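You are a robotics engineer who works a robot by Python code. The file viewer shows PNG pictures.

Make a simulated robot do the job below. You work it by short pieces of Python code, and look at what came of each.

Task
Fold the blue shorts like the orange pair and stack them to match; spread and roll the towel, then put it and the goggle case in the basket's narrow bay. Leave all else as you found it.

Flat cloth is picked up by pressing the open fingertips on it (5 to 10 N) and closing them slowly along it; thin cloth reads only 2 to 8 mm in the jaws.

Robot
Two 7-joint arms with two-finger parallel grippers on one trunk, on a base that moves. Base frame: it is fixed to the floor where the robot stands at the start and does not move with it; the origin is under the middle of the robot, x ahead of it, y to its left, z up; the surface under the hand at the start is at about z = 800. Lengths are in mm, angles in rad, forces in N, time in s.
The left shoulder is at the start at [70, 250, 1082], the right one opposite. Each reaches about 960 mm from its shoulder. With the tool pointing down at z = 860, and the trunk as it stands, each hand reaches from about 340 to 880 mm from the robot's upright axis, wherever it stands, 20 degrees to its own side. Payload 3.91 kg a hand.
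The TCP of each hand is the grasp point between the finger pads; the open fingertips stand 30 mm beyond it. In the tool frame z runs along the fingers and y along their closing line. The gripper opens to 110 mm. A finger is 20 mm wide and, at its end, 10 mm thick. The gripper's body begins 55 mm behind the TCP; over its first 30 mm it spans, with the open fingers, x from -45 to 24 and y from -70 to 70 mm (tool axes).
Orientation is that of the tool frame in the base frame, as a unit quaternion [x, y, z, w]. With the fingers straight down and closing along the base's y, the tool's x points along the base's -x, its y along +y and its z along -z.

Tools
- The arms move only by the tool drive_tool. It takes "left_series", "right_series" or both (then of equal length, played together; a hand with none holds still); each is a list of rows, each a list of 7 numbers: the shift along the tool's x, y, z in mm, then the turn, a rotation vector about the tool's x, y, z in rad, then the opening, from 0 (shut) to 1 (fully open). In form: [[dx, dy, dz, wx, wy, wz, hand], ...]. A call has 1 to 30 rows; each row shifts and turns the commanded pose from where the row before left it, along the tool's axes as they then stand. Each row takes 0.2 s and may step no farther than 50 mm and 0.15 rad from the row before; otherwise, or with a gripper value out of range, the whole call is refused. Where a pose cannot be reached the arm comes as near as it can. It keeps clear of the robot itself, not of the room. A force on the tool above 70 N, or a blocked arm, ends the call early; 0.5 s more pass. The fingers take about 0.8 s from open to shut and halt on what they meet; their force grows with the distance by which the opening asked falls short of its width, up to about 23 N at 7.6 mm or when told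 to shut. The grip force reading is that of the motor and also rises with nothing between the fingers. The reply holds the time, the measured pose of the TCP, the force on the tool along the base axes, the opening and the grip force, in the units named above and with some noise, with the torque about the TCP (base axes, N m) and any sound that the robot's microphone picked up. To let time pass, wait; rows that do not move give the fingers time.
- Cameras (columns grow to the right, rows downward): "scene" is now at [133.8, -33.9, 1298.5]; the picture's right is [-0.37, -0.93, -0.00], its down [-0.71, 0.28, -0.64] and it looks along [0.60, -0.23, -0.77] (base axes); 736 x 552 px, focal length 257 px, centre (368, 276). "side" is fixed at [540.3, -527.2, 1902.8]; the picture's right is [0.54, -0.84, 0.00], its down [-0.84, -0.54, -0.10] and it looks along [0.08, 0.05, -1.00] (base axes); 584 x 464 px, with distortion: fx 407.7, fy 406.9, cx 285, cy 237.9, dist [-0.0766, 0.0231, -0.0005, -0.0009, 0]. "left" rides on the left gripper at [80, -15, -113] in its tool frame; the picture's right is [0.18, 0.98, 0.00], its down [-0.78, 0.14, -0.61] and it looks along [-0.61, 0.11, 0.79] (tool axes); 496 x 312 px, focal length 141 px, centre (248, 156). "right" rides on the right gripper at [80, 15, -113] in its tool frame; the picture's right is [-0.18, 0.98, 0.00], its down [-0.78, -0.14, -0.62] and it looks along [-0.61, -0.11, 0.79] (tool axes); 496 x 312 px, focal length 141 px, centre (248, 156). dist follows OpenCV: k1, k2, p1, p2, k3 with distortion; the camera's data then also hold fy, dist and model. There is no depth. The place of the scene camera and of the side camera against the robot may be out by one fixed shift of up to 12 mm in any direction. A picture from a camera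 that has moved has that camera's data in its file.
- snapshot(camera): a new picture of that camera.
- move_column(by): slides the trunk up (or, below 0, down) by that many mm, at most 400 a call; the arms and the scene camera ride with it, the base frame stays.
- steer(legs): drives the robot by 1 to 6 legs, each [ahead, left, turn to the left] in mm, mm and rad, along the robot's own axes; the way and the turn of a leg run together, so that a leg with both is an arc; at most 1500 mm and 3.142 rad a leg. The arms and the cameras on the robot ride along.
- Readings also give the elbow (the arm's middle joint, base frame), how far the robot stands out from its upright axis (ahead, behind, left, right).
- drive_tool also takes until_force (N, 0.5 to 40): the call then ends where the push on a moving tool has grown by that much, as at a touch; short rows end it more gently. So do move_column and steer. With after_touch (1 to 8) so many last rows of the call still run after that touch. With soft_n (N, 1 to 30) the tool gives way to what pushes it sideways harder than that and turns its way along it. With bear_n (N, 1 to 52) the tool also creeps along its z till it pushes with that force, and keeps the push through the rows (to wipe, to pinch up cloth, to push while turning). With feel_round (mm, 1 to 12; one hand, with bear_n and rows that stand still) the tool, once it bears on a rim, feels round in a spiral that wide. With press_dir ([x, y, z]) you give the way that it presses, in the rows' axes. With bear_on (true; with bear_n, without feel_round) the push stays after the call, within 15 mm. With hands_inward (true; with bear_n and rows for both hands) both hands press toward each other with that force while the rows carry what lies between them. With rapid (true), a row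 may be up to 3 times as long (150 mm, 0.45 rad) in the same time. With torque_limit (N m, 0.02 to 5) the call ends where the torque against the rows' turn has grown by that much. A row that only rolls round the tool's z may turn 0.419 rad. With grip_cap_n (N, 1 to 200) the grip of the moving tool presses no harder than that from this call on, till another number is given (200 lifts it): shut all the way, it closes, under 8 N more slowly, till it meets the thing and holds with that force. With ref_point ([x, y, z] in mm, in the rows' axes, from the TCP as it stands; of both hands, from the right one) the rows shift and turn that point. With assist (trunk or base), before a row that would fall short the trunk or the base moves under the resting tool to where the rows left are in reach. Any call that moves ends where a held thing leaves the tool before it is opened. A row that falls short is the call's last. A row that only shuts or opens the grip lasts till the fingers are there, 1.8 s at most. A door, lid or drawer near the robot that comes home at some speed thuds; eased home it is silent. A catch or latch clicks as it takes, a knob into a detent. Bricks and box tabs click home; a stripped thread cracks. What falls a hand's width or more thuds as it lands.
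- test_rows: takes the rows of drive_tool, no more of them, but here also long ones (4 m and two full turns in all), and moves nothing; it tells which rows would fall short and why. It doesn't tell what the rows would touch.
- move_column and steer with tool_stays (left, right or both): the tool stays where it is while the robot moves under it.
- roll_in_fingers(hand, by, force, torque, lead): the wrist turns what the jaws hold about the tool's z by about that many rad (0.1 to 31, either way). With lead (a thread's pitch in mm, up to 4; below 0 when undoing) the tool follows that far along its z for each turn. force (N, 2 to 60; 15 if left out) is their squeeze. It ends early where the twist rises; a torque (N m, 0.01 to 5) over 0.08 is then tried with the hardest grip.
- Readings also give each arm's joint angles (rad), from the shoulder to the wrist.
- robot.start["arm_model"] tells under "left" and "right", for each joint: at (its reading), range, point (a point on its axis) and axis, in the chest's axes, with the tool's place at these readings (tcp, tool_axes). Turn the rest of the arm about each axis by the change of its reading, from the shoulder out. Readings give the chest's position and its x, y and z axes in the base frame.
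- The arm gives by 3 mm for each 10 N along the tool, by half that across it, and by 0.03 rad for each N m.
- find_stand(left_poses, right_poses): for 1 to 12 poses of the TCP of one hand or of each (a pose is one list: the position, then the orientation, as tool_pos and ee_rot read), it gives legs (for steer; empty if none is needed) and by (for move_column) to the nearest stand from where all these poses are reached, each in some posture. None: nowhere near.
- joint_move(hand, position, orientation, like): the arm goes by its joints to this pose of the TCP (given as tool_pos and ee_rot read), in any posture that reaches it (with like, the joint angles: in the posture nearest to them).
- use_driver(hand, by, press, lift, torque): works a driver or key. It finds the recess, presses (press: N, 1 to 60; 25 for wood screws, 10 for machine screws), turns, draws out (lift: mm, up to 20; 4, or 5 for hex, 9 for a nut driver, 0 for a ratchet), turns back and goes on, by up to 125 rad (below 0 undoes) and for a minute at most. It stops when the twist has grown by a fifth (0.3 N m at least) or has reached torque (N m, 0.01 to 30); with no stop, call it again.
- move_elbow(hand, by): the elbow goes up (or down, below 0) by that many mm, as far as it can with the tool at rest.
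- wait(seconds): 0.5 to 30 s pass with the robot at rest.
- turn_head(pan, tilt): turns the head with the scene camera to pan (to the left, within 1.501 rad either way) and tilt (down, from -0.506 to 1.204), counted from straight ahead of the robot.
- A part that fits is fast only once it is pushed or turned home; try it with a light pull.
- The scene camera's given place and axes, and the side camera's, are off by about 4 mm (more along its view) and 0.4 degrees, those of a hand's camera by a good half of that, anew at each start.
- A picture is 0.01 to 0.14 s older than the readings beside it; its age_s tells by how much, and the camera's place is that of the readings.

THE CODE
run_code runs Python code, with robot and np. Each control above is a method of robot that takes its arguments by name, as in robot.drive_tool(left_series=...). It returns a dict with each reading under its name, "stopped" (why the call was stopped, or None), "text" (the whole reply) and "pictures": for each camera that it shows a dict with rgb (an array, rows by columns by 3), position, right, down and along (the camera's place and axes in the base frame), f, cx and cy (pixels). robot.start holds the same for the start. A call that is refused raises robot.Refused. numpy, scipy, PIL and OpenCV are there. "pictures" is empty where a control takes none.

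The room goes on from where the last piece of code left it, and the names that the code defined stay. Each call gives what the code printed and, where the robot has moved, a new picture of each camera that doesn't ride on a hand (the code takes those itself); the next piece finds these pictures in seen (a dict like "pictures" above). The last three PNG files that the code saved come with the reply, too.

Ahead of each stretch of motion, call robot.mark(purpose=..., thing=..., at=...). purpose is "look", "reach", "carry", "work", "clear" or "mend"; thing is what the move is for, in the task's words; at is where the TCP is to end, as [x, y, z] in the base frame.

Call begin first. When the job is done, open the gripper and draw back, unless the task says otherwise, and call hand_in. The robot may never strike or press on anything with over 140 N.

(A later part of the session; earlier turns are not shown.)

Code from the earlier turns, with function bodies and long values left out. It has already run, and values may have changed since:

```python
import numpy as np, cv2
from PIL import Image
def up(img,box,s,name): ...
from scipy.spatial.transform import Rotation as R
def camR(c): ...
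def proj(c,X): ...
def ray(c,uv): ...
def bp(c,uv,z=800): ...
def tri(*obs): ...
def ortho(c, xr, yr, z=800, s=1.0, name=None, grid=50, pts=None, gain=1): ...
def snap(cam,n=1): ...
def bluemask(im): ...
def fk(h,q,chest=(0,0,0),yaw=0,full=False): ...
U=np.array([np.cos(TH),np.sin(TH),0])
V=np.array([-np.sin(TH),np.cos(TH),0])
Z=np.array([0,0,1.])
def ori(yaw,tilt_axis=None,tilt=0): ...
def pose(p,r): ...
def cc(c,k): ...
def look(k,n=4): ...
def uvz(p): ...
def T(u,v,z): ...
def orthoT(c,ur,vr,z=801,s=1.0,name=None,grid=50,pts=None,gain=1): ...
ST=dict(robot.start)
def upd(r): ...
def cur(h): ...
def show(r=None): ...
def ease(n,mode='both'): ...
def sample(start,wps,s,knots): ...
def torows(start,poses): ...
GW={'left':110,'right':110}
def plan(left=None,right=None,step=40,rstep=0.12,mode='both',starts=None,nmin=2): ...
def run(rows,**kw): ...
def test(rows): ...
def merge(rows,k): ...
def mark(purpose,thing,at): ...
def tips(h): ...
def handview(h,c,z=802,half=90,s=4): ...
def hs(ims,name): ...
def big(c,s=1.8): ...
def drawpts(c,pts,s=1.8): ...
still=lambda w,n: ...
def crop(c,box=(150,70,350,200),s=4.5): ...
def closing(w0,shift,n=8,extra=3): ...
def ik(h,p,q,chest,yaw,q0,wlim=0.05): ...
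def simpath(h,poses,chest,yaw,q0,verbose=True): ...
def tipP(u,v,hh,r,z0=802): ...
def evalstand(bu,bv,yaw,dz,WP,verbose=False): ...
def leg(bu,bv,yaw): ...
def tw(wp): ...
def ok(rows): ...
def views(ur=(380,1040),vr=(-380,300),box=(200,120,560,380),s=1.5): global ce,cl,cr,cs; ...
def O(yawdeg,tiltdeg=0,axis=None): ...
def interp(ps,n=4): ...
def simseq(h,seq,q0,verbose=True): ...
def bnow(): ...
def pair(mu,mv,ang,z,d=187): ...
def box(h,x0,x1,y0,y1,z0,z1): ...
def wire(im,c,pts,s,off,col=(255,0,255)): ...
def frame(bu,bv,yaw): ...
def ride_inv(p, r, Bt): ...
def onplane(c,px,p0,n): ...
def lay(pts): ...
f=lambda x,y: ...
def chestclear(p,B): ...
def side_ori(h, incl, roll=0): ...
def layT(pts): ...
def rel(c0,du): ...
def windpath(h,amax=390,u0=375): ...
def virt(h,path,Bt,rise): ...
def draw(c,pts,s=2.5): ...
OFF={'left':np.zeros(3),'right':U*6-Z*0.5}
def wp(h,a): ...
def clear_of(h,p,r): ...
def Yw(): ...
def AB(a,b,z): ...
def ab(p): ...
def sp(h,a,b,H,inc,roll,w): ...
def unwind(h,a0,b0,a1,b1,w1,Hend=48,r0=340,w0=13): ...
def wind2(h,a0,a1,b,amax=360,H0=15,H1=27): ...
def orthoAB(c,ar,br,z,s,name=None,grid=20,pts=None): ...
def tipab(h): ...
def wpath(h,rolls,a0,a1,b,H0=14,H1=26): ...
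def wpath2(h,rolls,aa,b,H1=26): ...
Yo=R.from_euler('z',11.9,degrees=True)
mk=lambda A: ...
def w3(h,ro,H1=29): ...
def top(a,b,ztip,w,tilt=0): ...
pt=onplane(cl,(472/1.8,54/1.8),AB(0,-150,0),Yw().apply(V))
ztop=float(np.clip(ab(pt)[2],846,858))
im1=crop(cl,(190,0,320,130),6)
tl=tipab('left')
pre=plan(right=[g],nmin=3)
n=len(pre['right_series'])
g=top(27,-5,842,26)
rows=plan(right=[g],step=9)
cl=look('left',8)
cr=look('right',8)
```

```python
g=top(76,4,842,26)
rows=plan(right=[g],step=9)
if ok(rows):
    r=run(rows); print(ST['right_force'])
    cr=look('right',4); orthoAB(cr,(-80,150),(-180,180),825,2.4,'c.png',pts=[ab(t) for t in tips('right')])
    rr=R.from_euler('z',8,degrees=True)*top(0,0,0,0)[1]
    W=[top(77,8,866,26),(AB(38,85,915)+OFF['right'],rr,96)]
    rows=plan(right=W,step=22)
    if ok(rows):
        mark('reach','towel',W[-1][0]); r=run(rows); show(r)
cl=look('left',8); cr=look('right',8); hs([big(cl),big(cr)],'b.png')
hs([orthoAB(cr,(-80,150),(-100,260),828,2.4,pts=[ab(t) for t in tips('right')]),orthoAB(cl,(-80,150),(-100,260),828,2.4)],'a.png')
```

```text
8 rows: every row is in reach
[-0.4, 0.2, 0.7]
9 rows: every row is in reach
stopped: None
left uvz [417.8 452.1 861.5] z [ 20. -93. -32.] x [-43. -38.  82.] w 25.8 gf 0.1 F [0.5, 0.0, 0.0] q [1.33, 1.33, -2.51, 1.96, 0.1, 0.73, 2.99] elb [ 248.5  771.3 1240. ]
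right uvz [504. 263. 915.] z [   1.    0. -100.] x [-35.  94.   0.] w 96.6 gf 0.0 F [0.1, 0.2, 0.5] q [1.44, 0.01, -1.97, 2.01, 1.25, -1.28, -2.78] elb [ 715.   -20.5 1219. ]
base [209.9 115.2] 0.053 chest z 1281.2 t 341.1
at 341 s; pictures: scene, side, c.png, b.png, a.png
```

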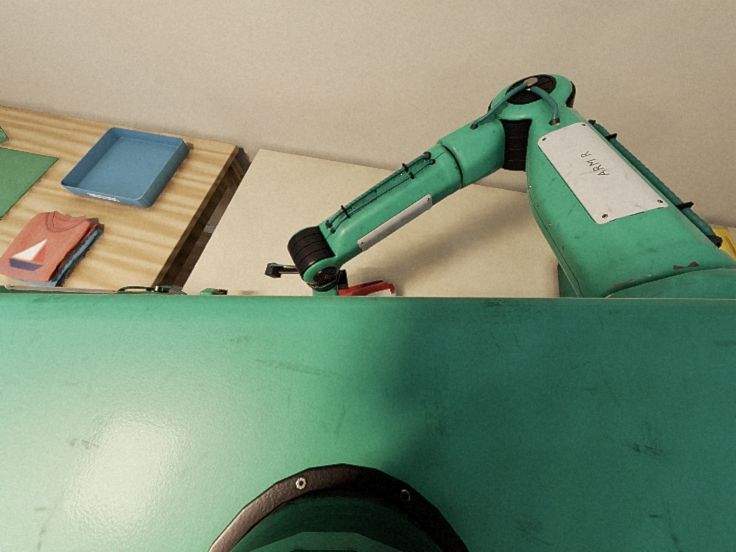

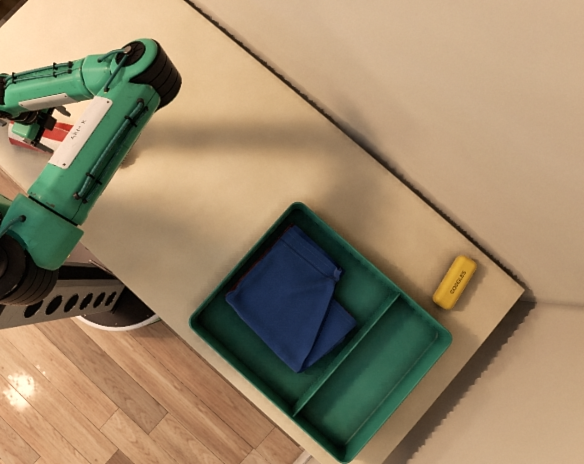

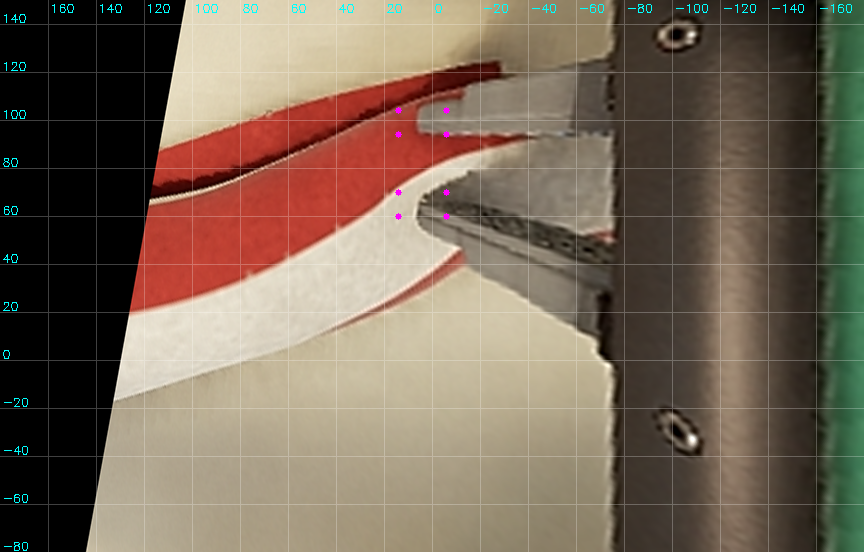

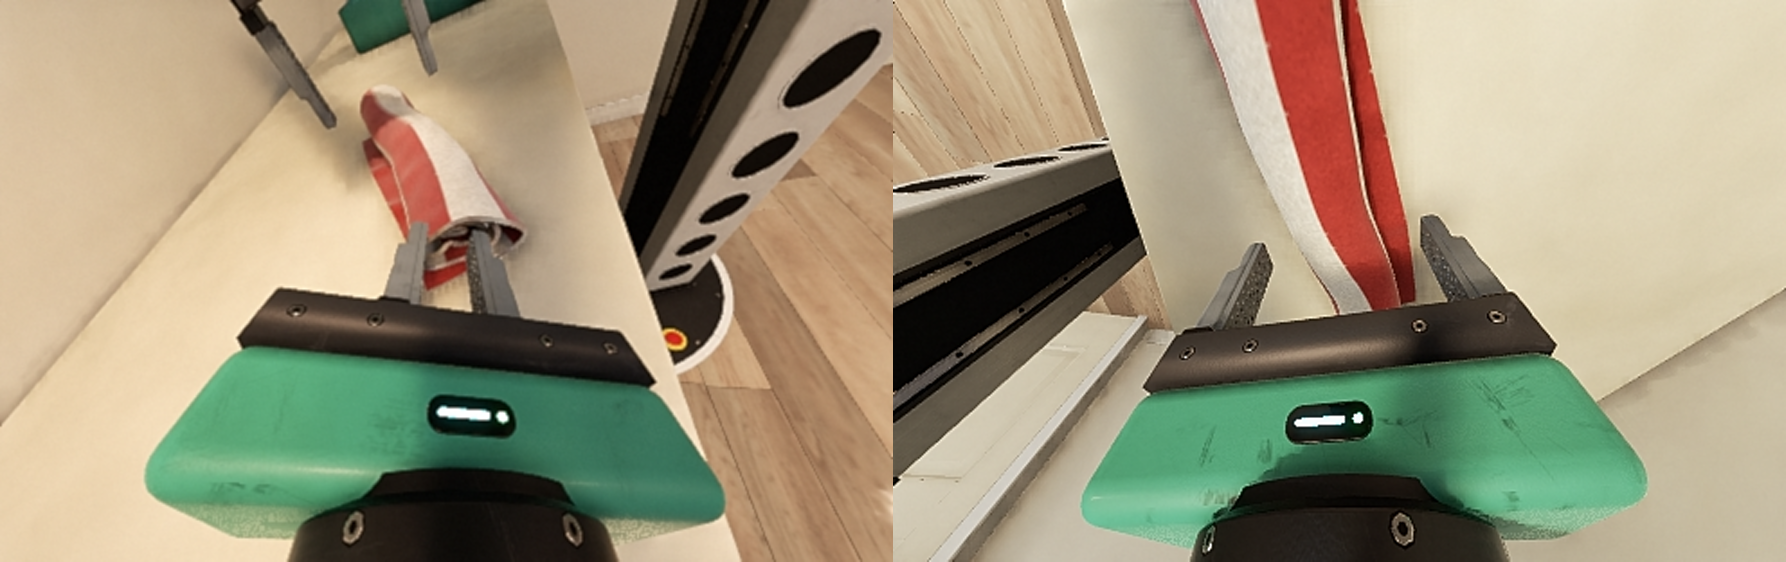

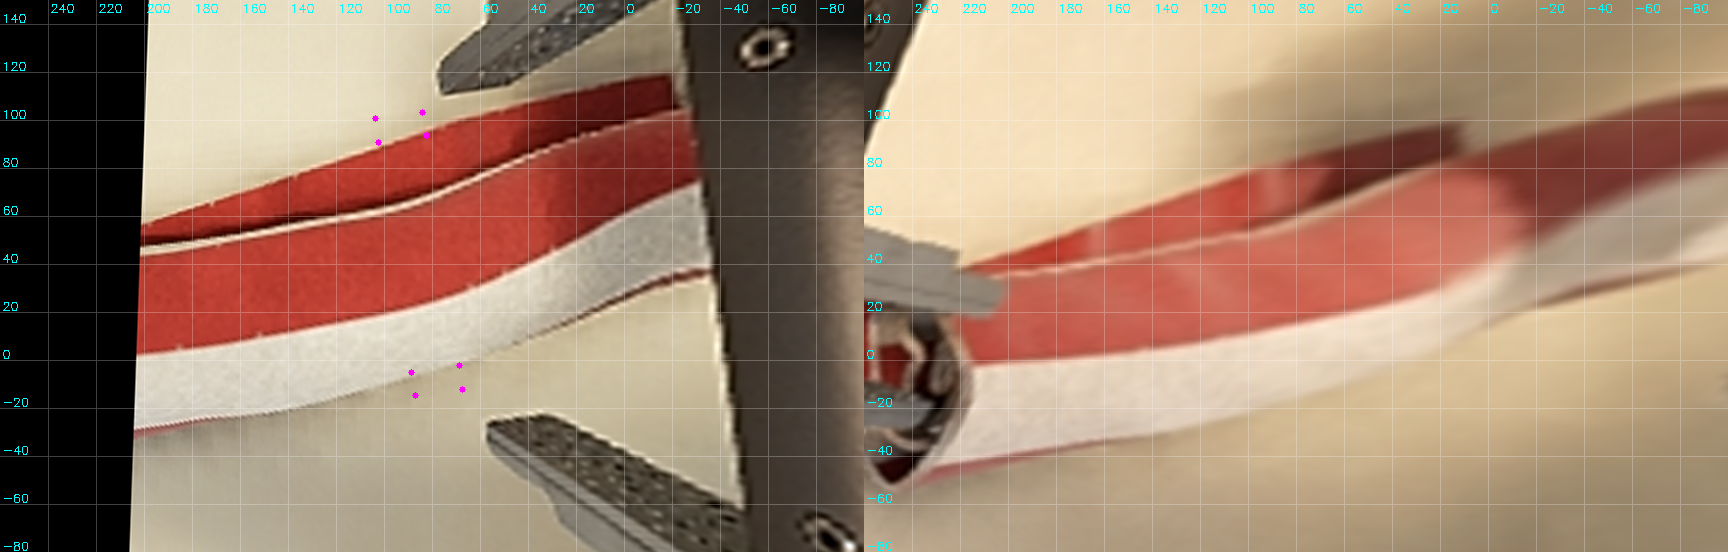

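```python
o=uvz(AB(28,95,0)); TF={'o':(o[0],o[1]),'ang':27.0}; OFF['right']=np.zeros(3)
W=[top(-58,0,874,96),top(-65,0,856,96),top(-62,0,843,96),top(-30,0,843,96),top(-2,0,843,96)]
rows1=plan(right=W[:3],step=14); st={'right':W[2]}; rows2=plan(right=W[3:],step=9,starts=st)
rows={'right_series':rows1['right_series']+rows2['right_series']}
if ok(rows):
    mark('work','towel',W[-1][0]); r=run(rows); show(r)
cl=look('left',8); cr=look('right',8); hs([big(cl),big(cr)],'b.png')
hs([orthoAB(cr,(-100,130),(-180,180),826,2.4,pts=[ab(t) for t in tips('right')]),orthoAB(cl,(-100,130),(-180,180),826,2.4)],'a.png')
```

```text
20 rows: every row is in reach
stopped: None
left uvz [417.9 452.  861.5] z [ 20. -92. -32.] x [-43. -38.  82.] w 25.8 gf 0.0 F [0.7, 0.0, 0.0] q [1.33, 1.33, -2.51, 1.96, 0.1, 0.73, 2.99] elb [ 248.5  771.3 1240. ]
right uvz [485.  268.2 872.7] z [  -0.   -0. -100.] x [-45.  89.  -0.] w 96.5 gf 0.0 F [-0.3, -0.1, 0.8] q [1.38, -0.05, -2.05, 1.95, 1.2, -1.22, -2.86] elb [ 705.4    2.3 1198. ]
base [209.9 115.2] 0.053 chest z 1281.2 t 345.4
at 345 s; pictures: scene, side, b.png, a.png
```

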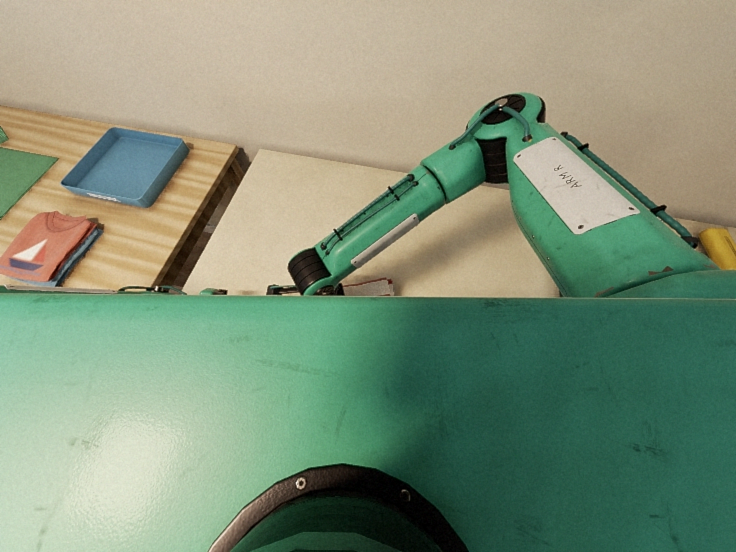

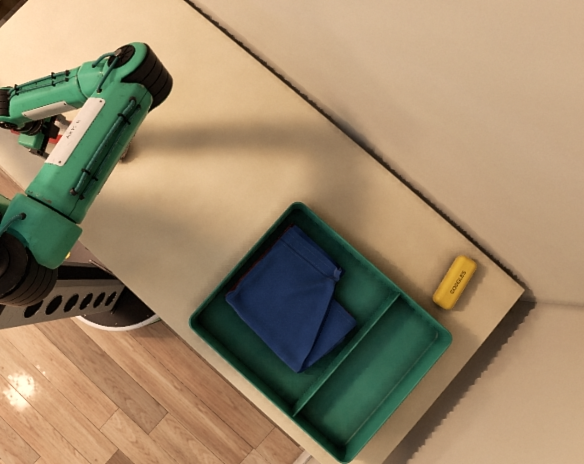

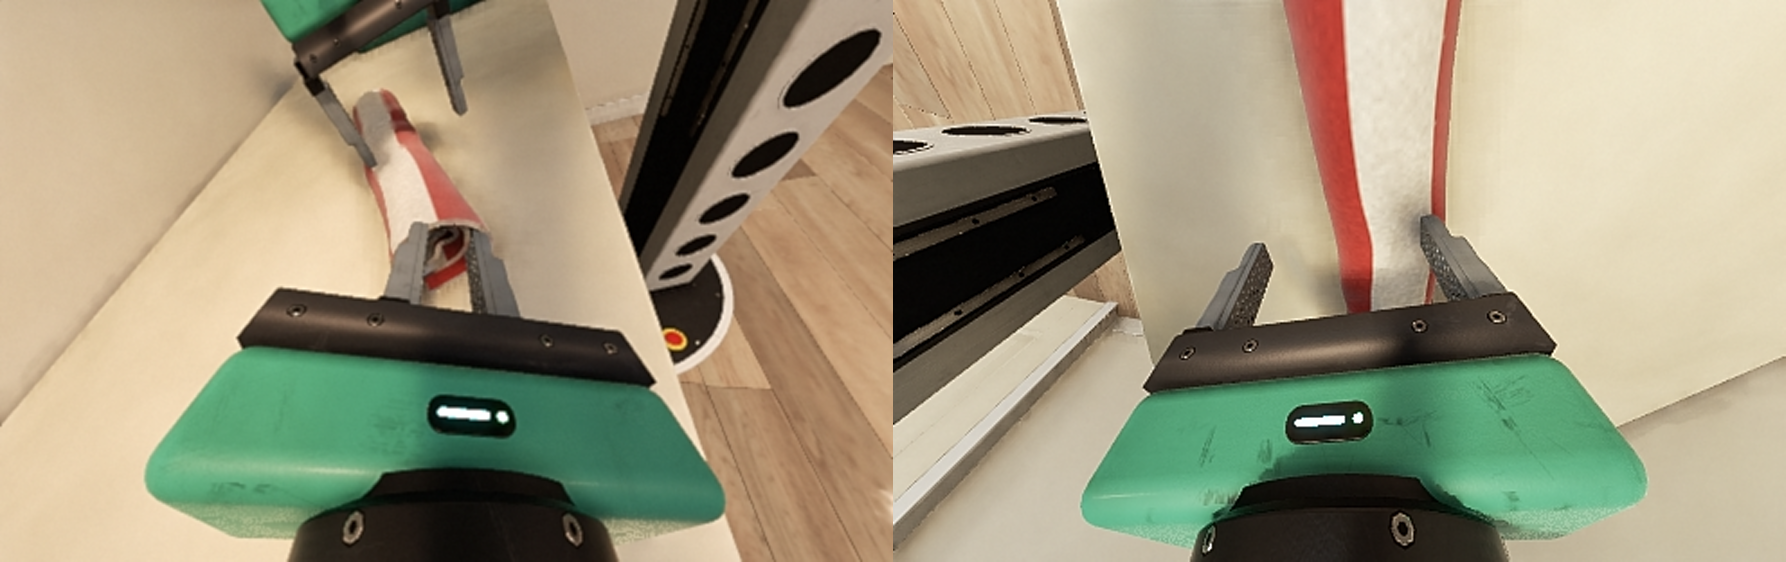

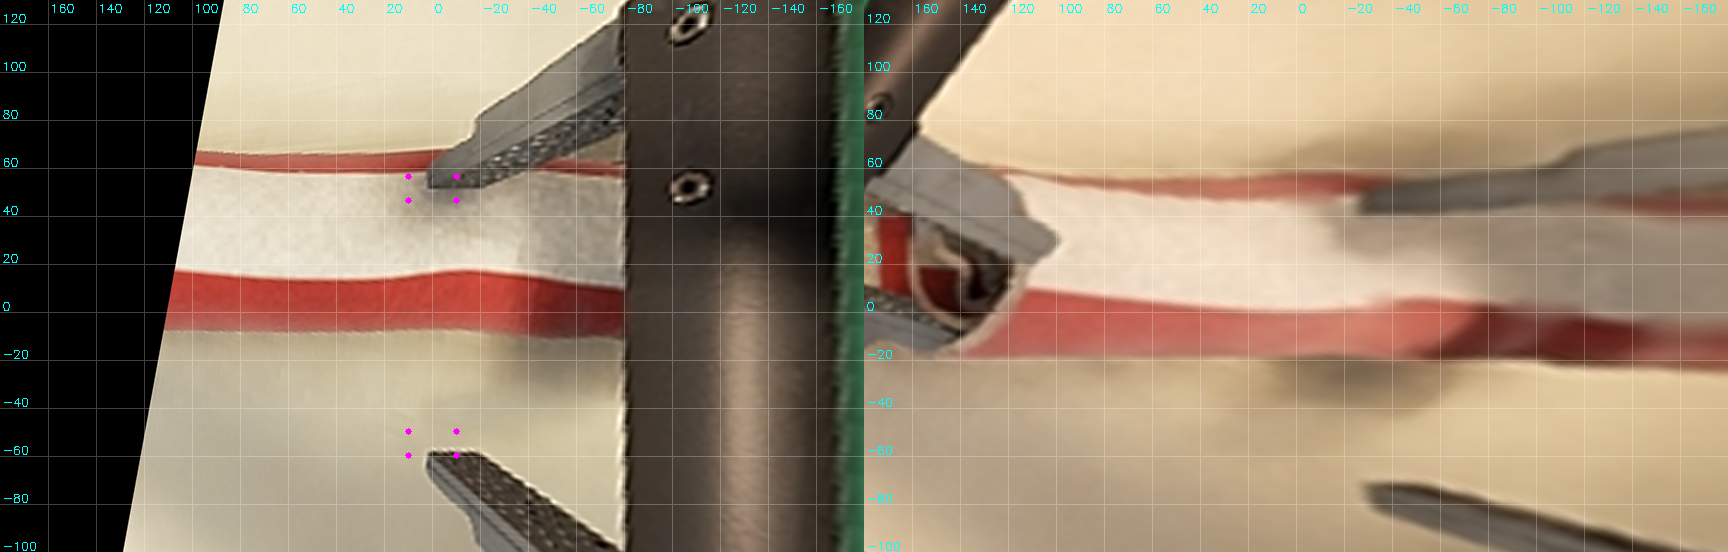

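```python
W=[top(20,0,843,96),top(34,0,838,98),top(36,0,826,98),top(35,0,813,98)]
rows=plan(right=W,step=9)
if ok(rows):
    mark('reach','towel',W[-1][0]); r=run(rows); show(r)
cl=look('left',8); cr=look('right',8); hs([big(cl),big(cr)],'b.png')
hs([orthoAB(cr,(-100,130),(-180,180),826,2.4,pts=[ab(t) for t in tips('right')]),orthoAB(cl,(-100,130),(-180,180),826,2.4)],'a.png')
cs=look('side',12); hs([orthoT(cs,(330,1000),(-900,-640),806,1.8,grid=20,gain=1.6),orthoT(cs,(330,1000),(-900,-640),869,1.8,grid=20,gain=1.6),orthoT(cs,(330,1000),(-900,-640),882,1.8,grid=20,gain=1.6)],'c.png')
print(uvz(cs['position']))
```

```text
9 rows: every row is in reach
stopped: None
left uvz [417.8 452.1 861.5] z [ 20. -92. -32.] x [-43. -38.  82.] w 25.8 gf 0.0 F [0.5, 0.0, 0.0] q [1.33, 1.33, -2.51, 1.96, 0.1, 0.73, 2.99] elb [ 248.5  771.3 1240. ]
right uvz [517.  285.6 843.7] z [  -1.    0. -100.] x [-45.  89.   1.] w 96.7 gf 0.0 F [-0.6, 0.2, 4.0] q [1.35, -0.05, -2.07, 1.82, 1.21, -1.17, -2.98] elb [ 702.8   -0.2 1185.1]
base [209.9 115.2] 0.053 chest z 1281.2 t 347.6
[ 607.7 -446.6 1902.8]
at 348 s; pictures: scene, side, b.png, a.png, c.png
```

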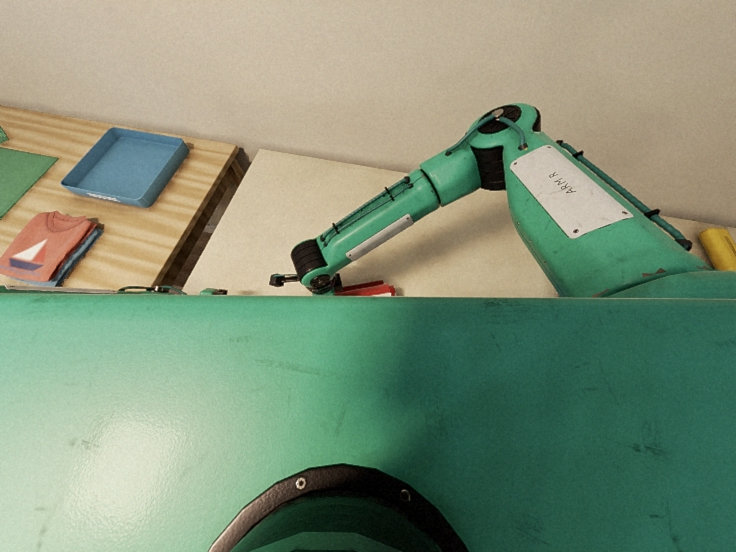

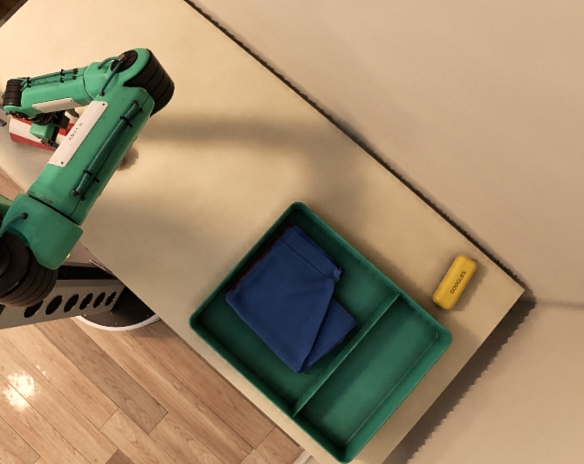

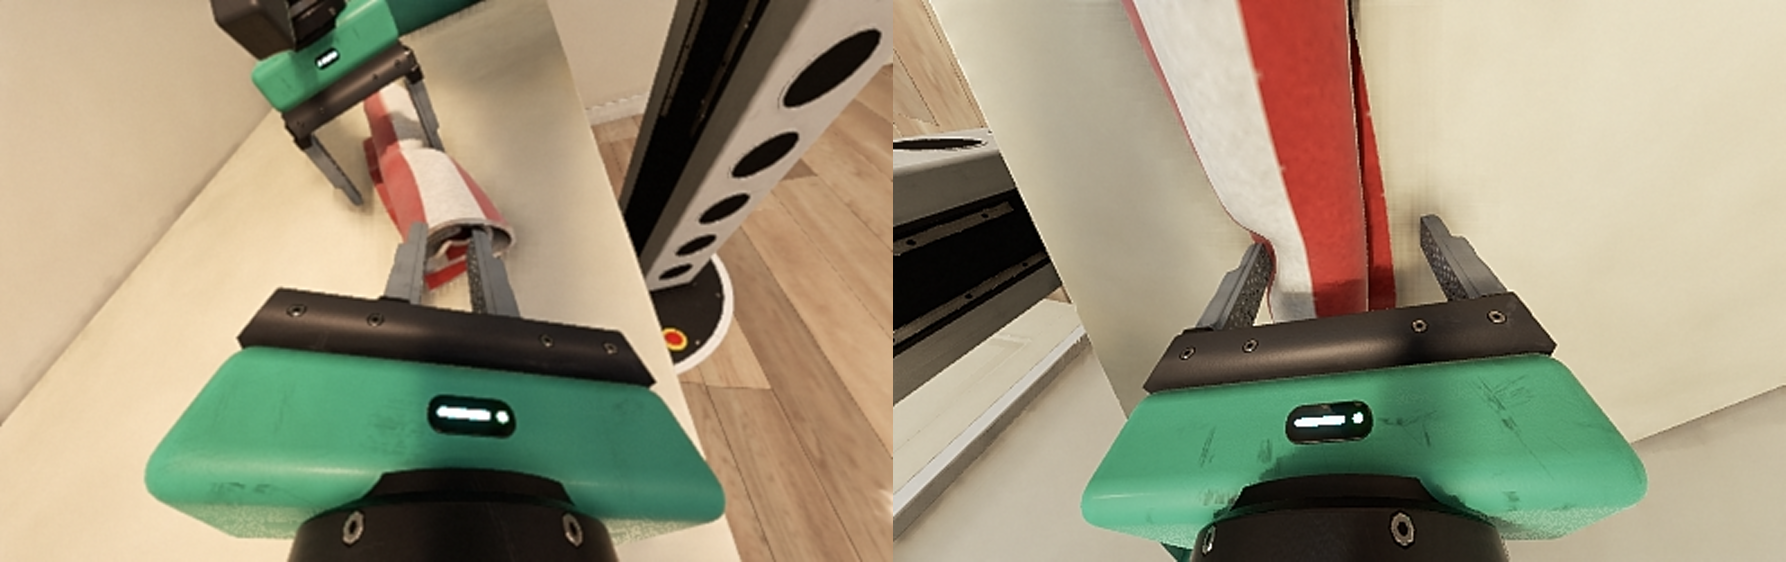

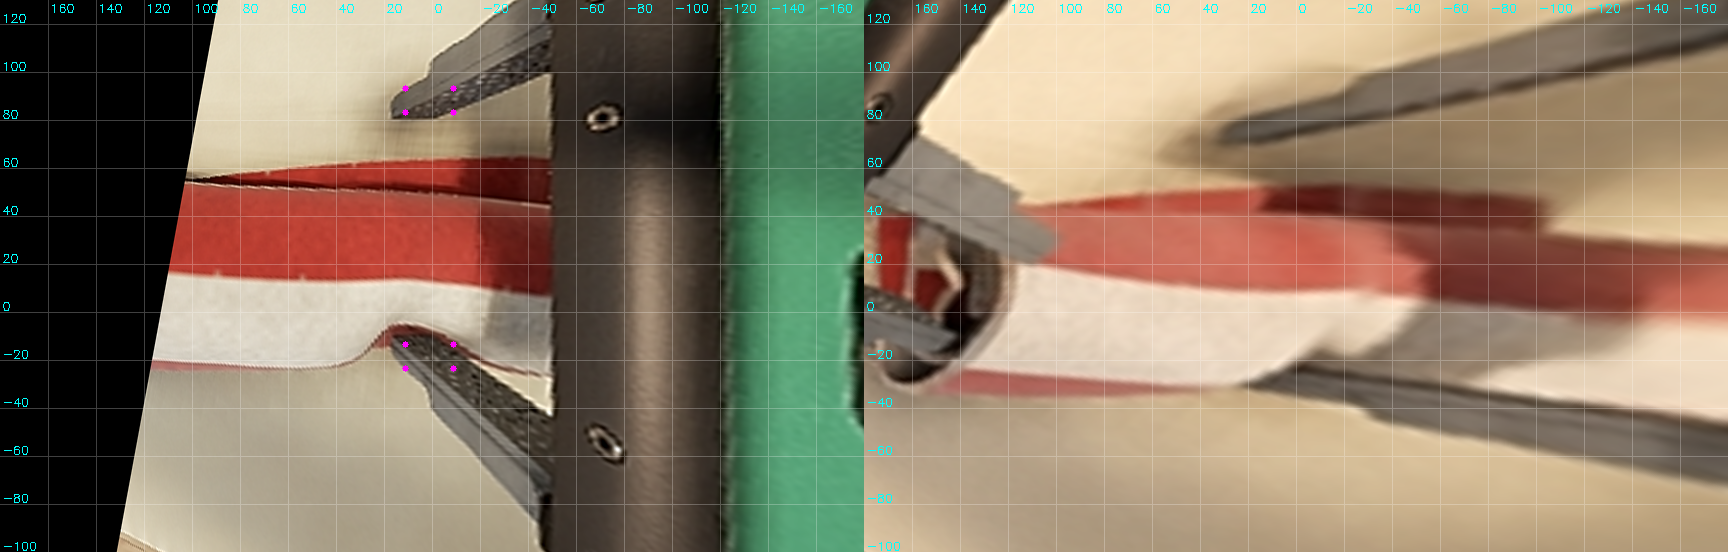

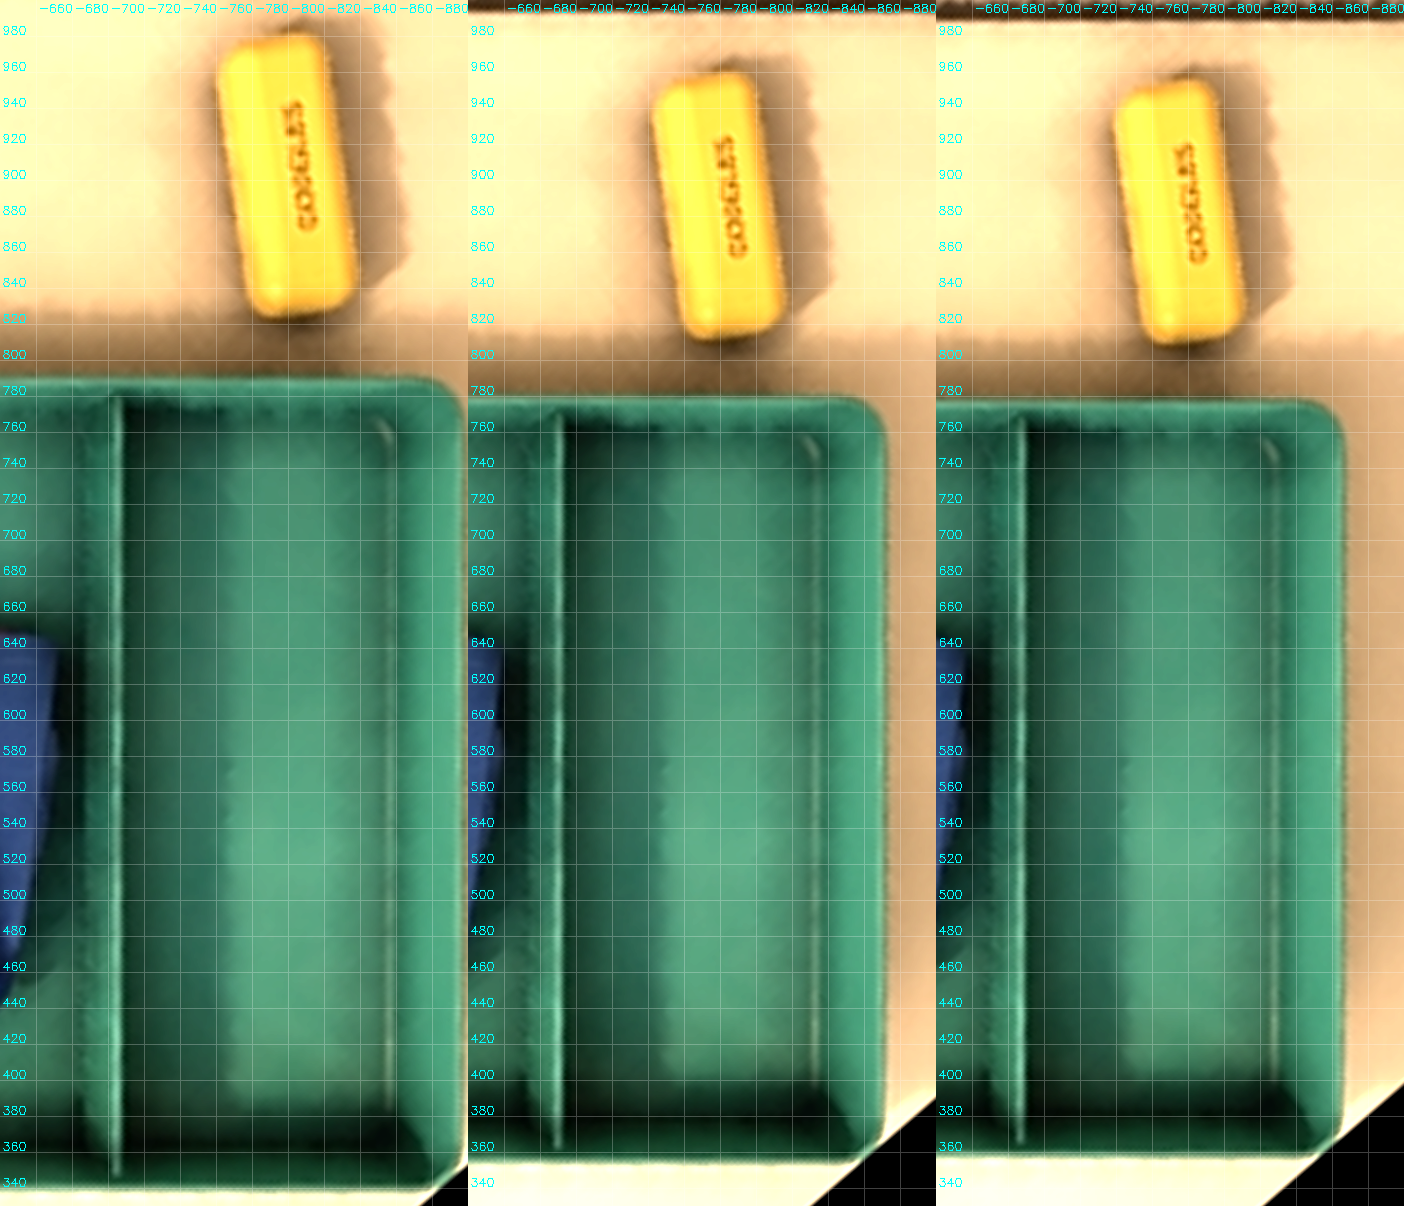

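```python
TF['ang']=26.0
W=[top(33,0,834,97),top(15,0,838,97,-8),top(16,0,820,97,-12)]
rows=plan(right=W,step=9,rstep=0.06)
if ok(rows):
    mark('mend','towel',W[-1][0]); r=run(rows); show(r)
cl=look('left',8); cr=look('right',8); hs([big(cl),big(cr)],'b.png')
hs([orthoAB(cr,(-100,130),(-180,180),826,2.4,pts=[ab(t) for t in tips('right')]),orthoAB(cl,(-100,130),(-180,180),826,2.4)],'a.png')
```

```text
10 rows: every row is in reach
stopped: None
left uvz [417.9 452.  861.5] z [ 20. -92. -32.] x [-43. -38.  82.] w 25.8 gf 0.0 F [0.6, 0.0, -0.1] q [1.33, 1.33, -2.51, 1.96, 0.1, 0.73, 2.99] elb [ 248.5  771.3 1240. ]
right uvz [495.1 272.4 848.5] z [ 19.   9. -98.] x [-44.  90.   0.] w 96.6 gf 0.1 F [0.4, -0.2, 0.0] q [1.36, -0.09, -2.14, 1.97, 0.92, -1.26, -2.67] elb [ 698.3   15.5 1187.9]
base [209.9 115.2] 0.053 chest z 1281.2 t 349.9
at 350 s; pictures: scene, side, b.png, a.png
```

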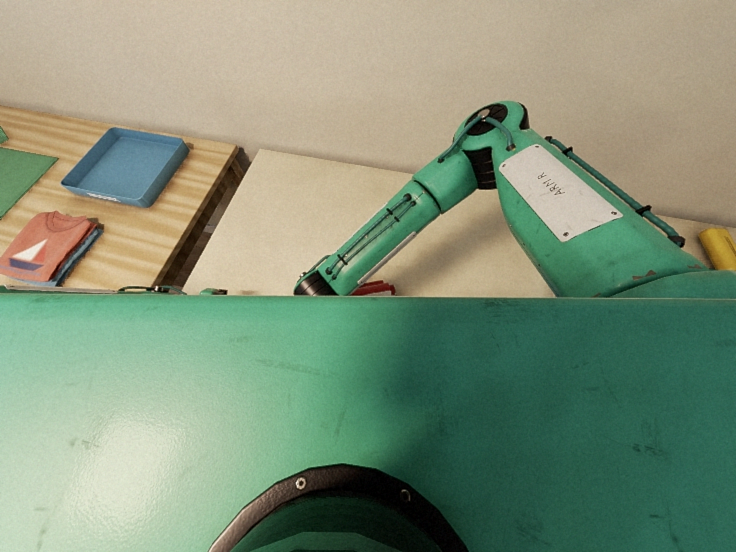

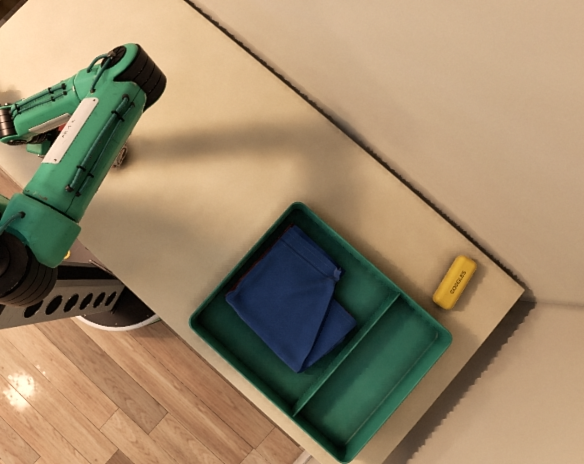

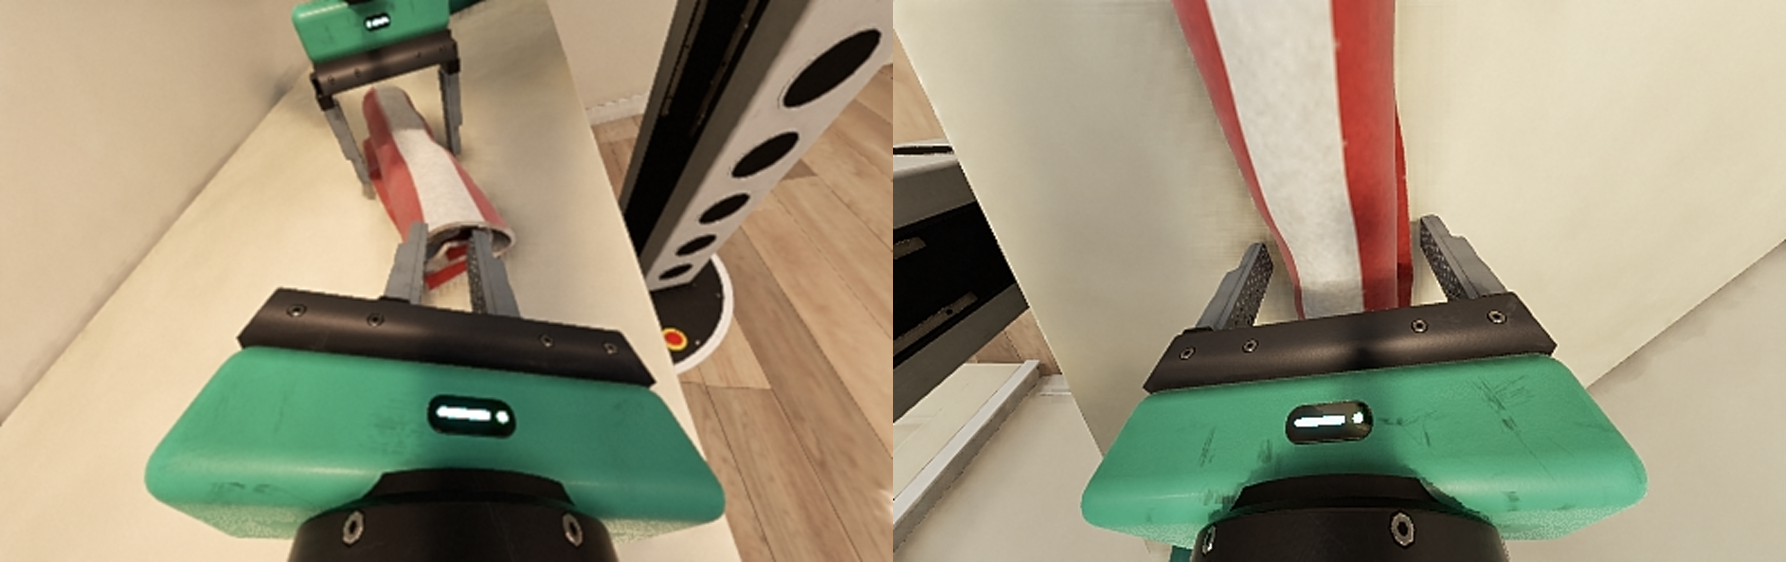

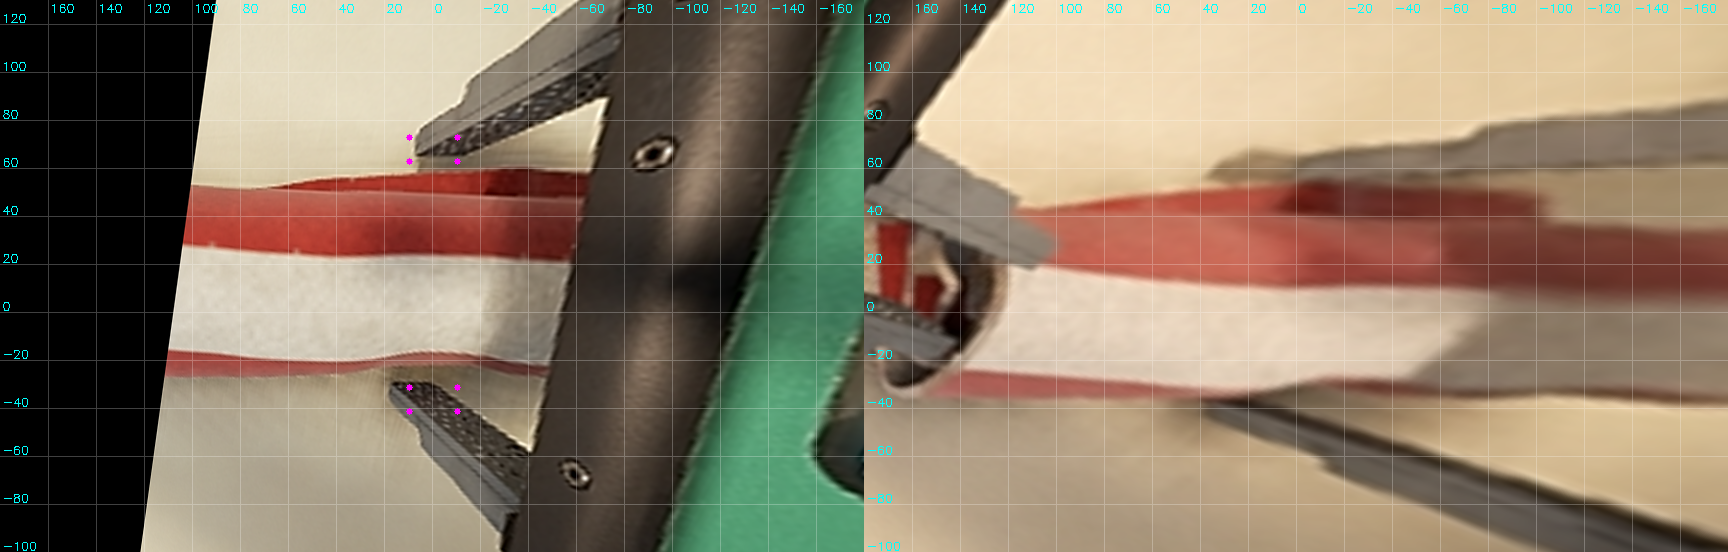

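```python
mark('reach','towel',top(17,0,813,34,-12)[0])
rows=plan(right=[top(17,0,813.5,33,-12)],nmin=8); rows['right_series']+=still(33,1)
r=run(rows); show(r)
if ST['right_gripper_force']>0.6:
    pl,ql,_=cur('left')
    WL=[(pl+Z*14+Yo.apply(V)*12,Yo*side_ori('left',19,312),40),(pl+Z*110+Yo.apply(V)*45-Yo.apply(U)*20,Yo*side_ori('left',19,285),110)]
    WR=[top(17,-3,830,33,-12),top(25,-30,925,33,-4)]
    rows=plan(left=WL,right=WR,step=20)
    if ok(rows):
        mark('carry','towel',WR[-1][0]); r=run(rows); show(r)
cl=look('left',8); cr=look('right',8); hs([big(cl),big(cr)],'b.png')
```

```text
stopped: None
left uvz [417.8 452.  861.5] z [ 20. -92. -32.] x [-43. -38.  82.] w 25.8 gf 0.0 F [0.6, 0.0, 0.0] q [1.33, 1.33, -2.51, 1.96, 0.1, 0.73, 2.99] elb [ 248.5  771.3 1240. ]
right uvz [496.  273.7 844.1] z [ 19.   9. -98.] x [-44.  90.  -0.] w 34.1 gf 3.9 F [0.3, -0.3, 2.5] q [1.35, -0.09, -2.15, 1.96, 0.92, -1.25, -2.68] elb [ 697.1   17.1 1186.1]
base [209.9 115.2] 0.053 chest z 1281.2 t 352.5
12 rows: every row is in reach
stopped: stopped in row 9 (right hand): the held thing left the tool; the commanded pose is now the measured one
left uvz [404.4 479.  917.9] z [ 20. -92. -33.] x [-84. -33.  42.] w 89.9 gf 0.0 F [0.5, -0.1, 0.3] q [1.2, 1.57, -2.2, 2.06, -0.25, 0.81, 2.75] elb [ 157.   766.9 1265.8]
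right uvz [505.8 262.2 900.6] z [ 13.   6. -99.] x [-43.  90.  -0.] w 33.1 gf 1.8 F [0.1, 0.0, -0.7] q [1.45, -0.03, -2.05, 2.04, 1.1, -1.26, -2.75] elb [ 712.8   -5.7 1227. ]
base [209.9 115.2] 0.053 chest z 1282.1 t 354.5
at 355 s; pictures: scene, side, b.png
```

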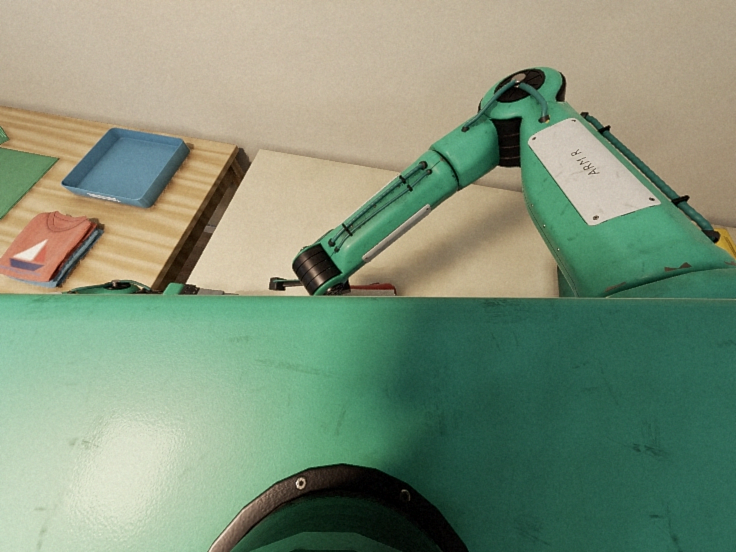

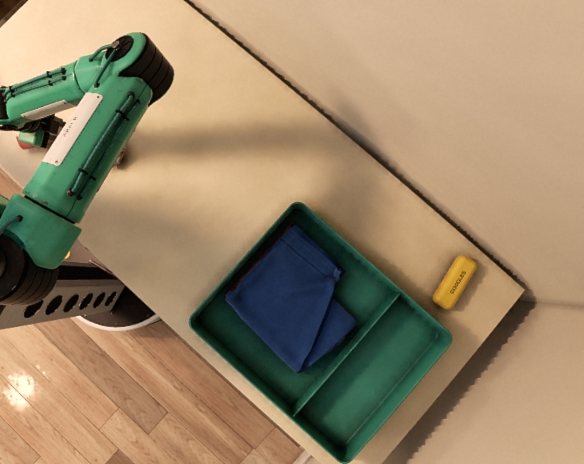

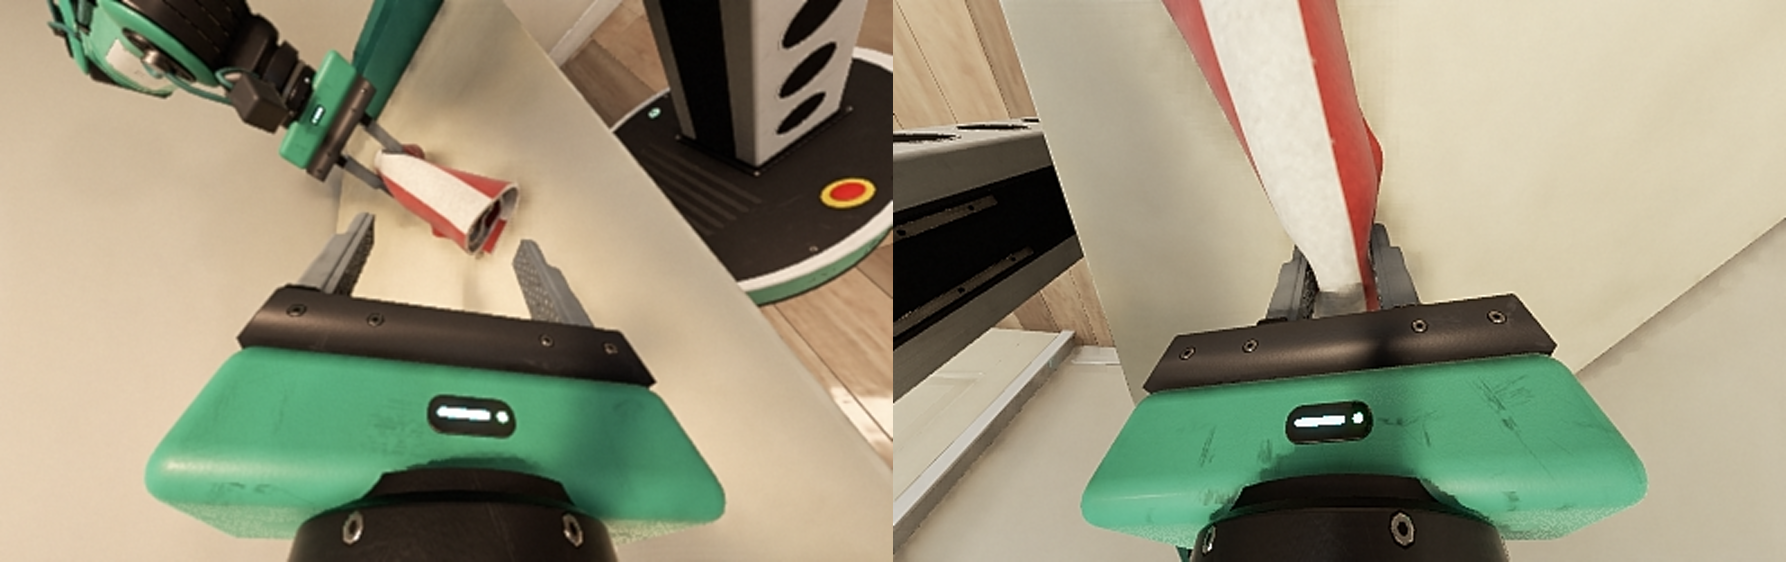

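```python
im0=crop(cl,(190,60,300,150),8)
mark('carry','towel',cur('right')[0])
r=run({'right_series':still(0,2)},grip_cap_n=10); show(r); GW['left']=90
cl=look('left',8); cr=look('right',8); hs([big(cl),big(cr)],'b.png'); hs([im0,crop(cl,(190,60,300,150),8)],'c.png')
```

```text
stopped: None
left uvz [404.3 478.7 918.1] z [ 20. -92. -33.] x [-84. -33.  42.] w 89.9 gf 0.0 F [0.7, 0.0, 0.1] q [1.2, 1.57, -2.2, 2.06, -0.25, 0.81, 2.75] elb [ 155.7  767.8 1266. ]
right uvz [505.9 262.2 900.5] z [ 12.   6. -99.] x [-44.  90.  -0.] w 24.2 gf 7.8 F [0.2, 0.3, 0.0] q [1.45, -0.03, -2.05, 2.04, 1.1, -1.26, -2.75] elb [ 712.8   -5.7 1227. ]
base [209.9 115.2] 0.054 chest z 1282.2 t 356.1
at 356 s; pictures: scene, side, b.png, c.png
```

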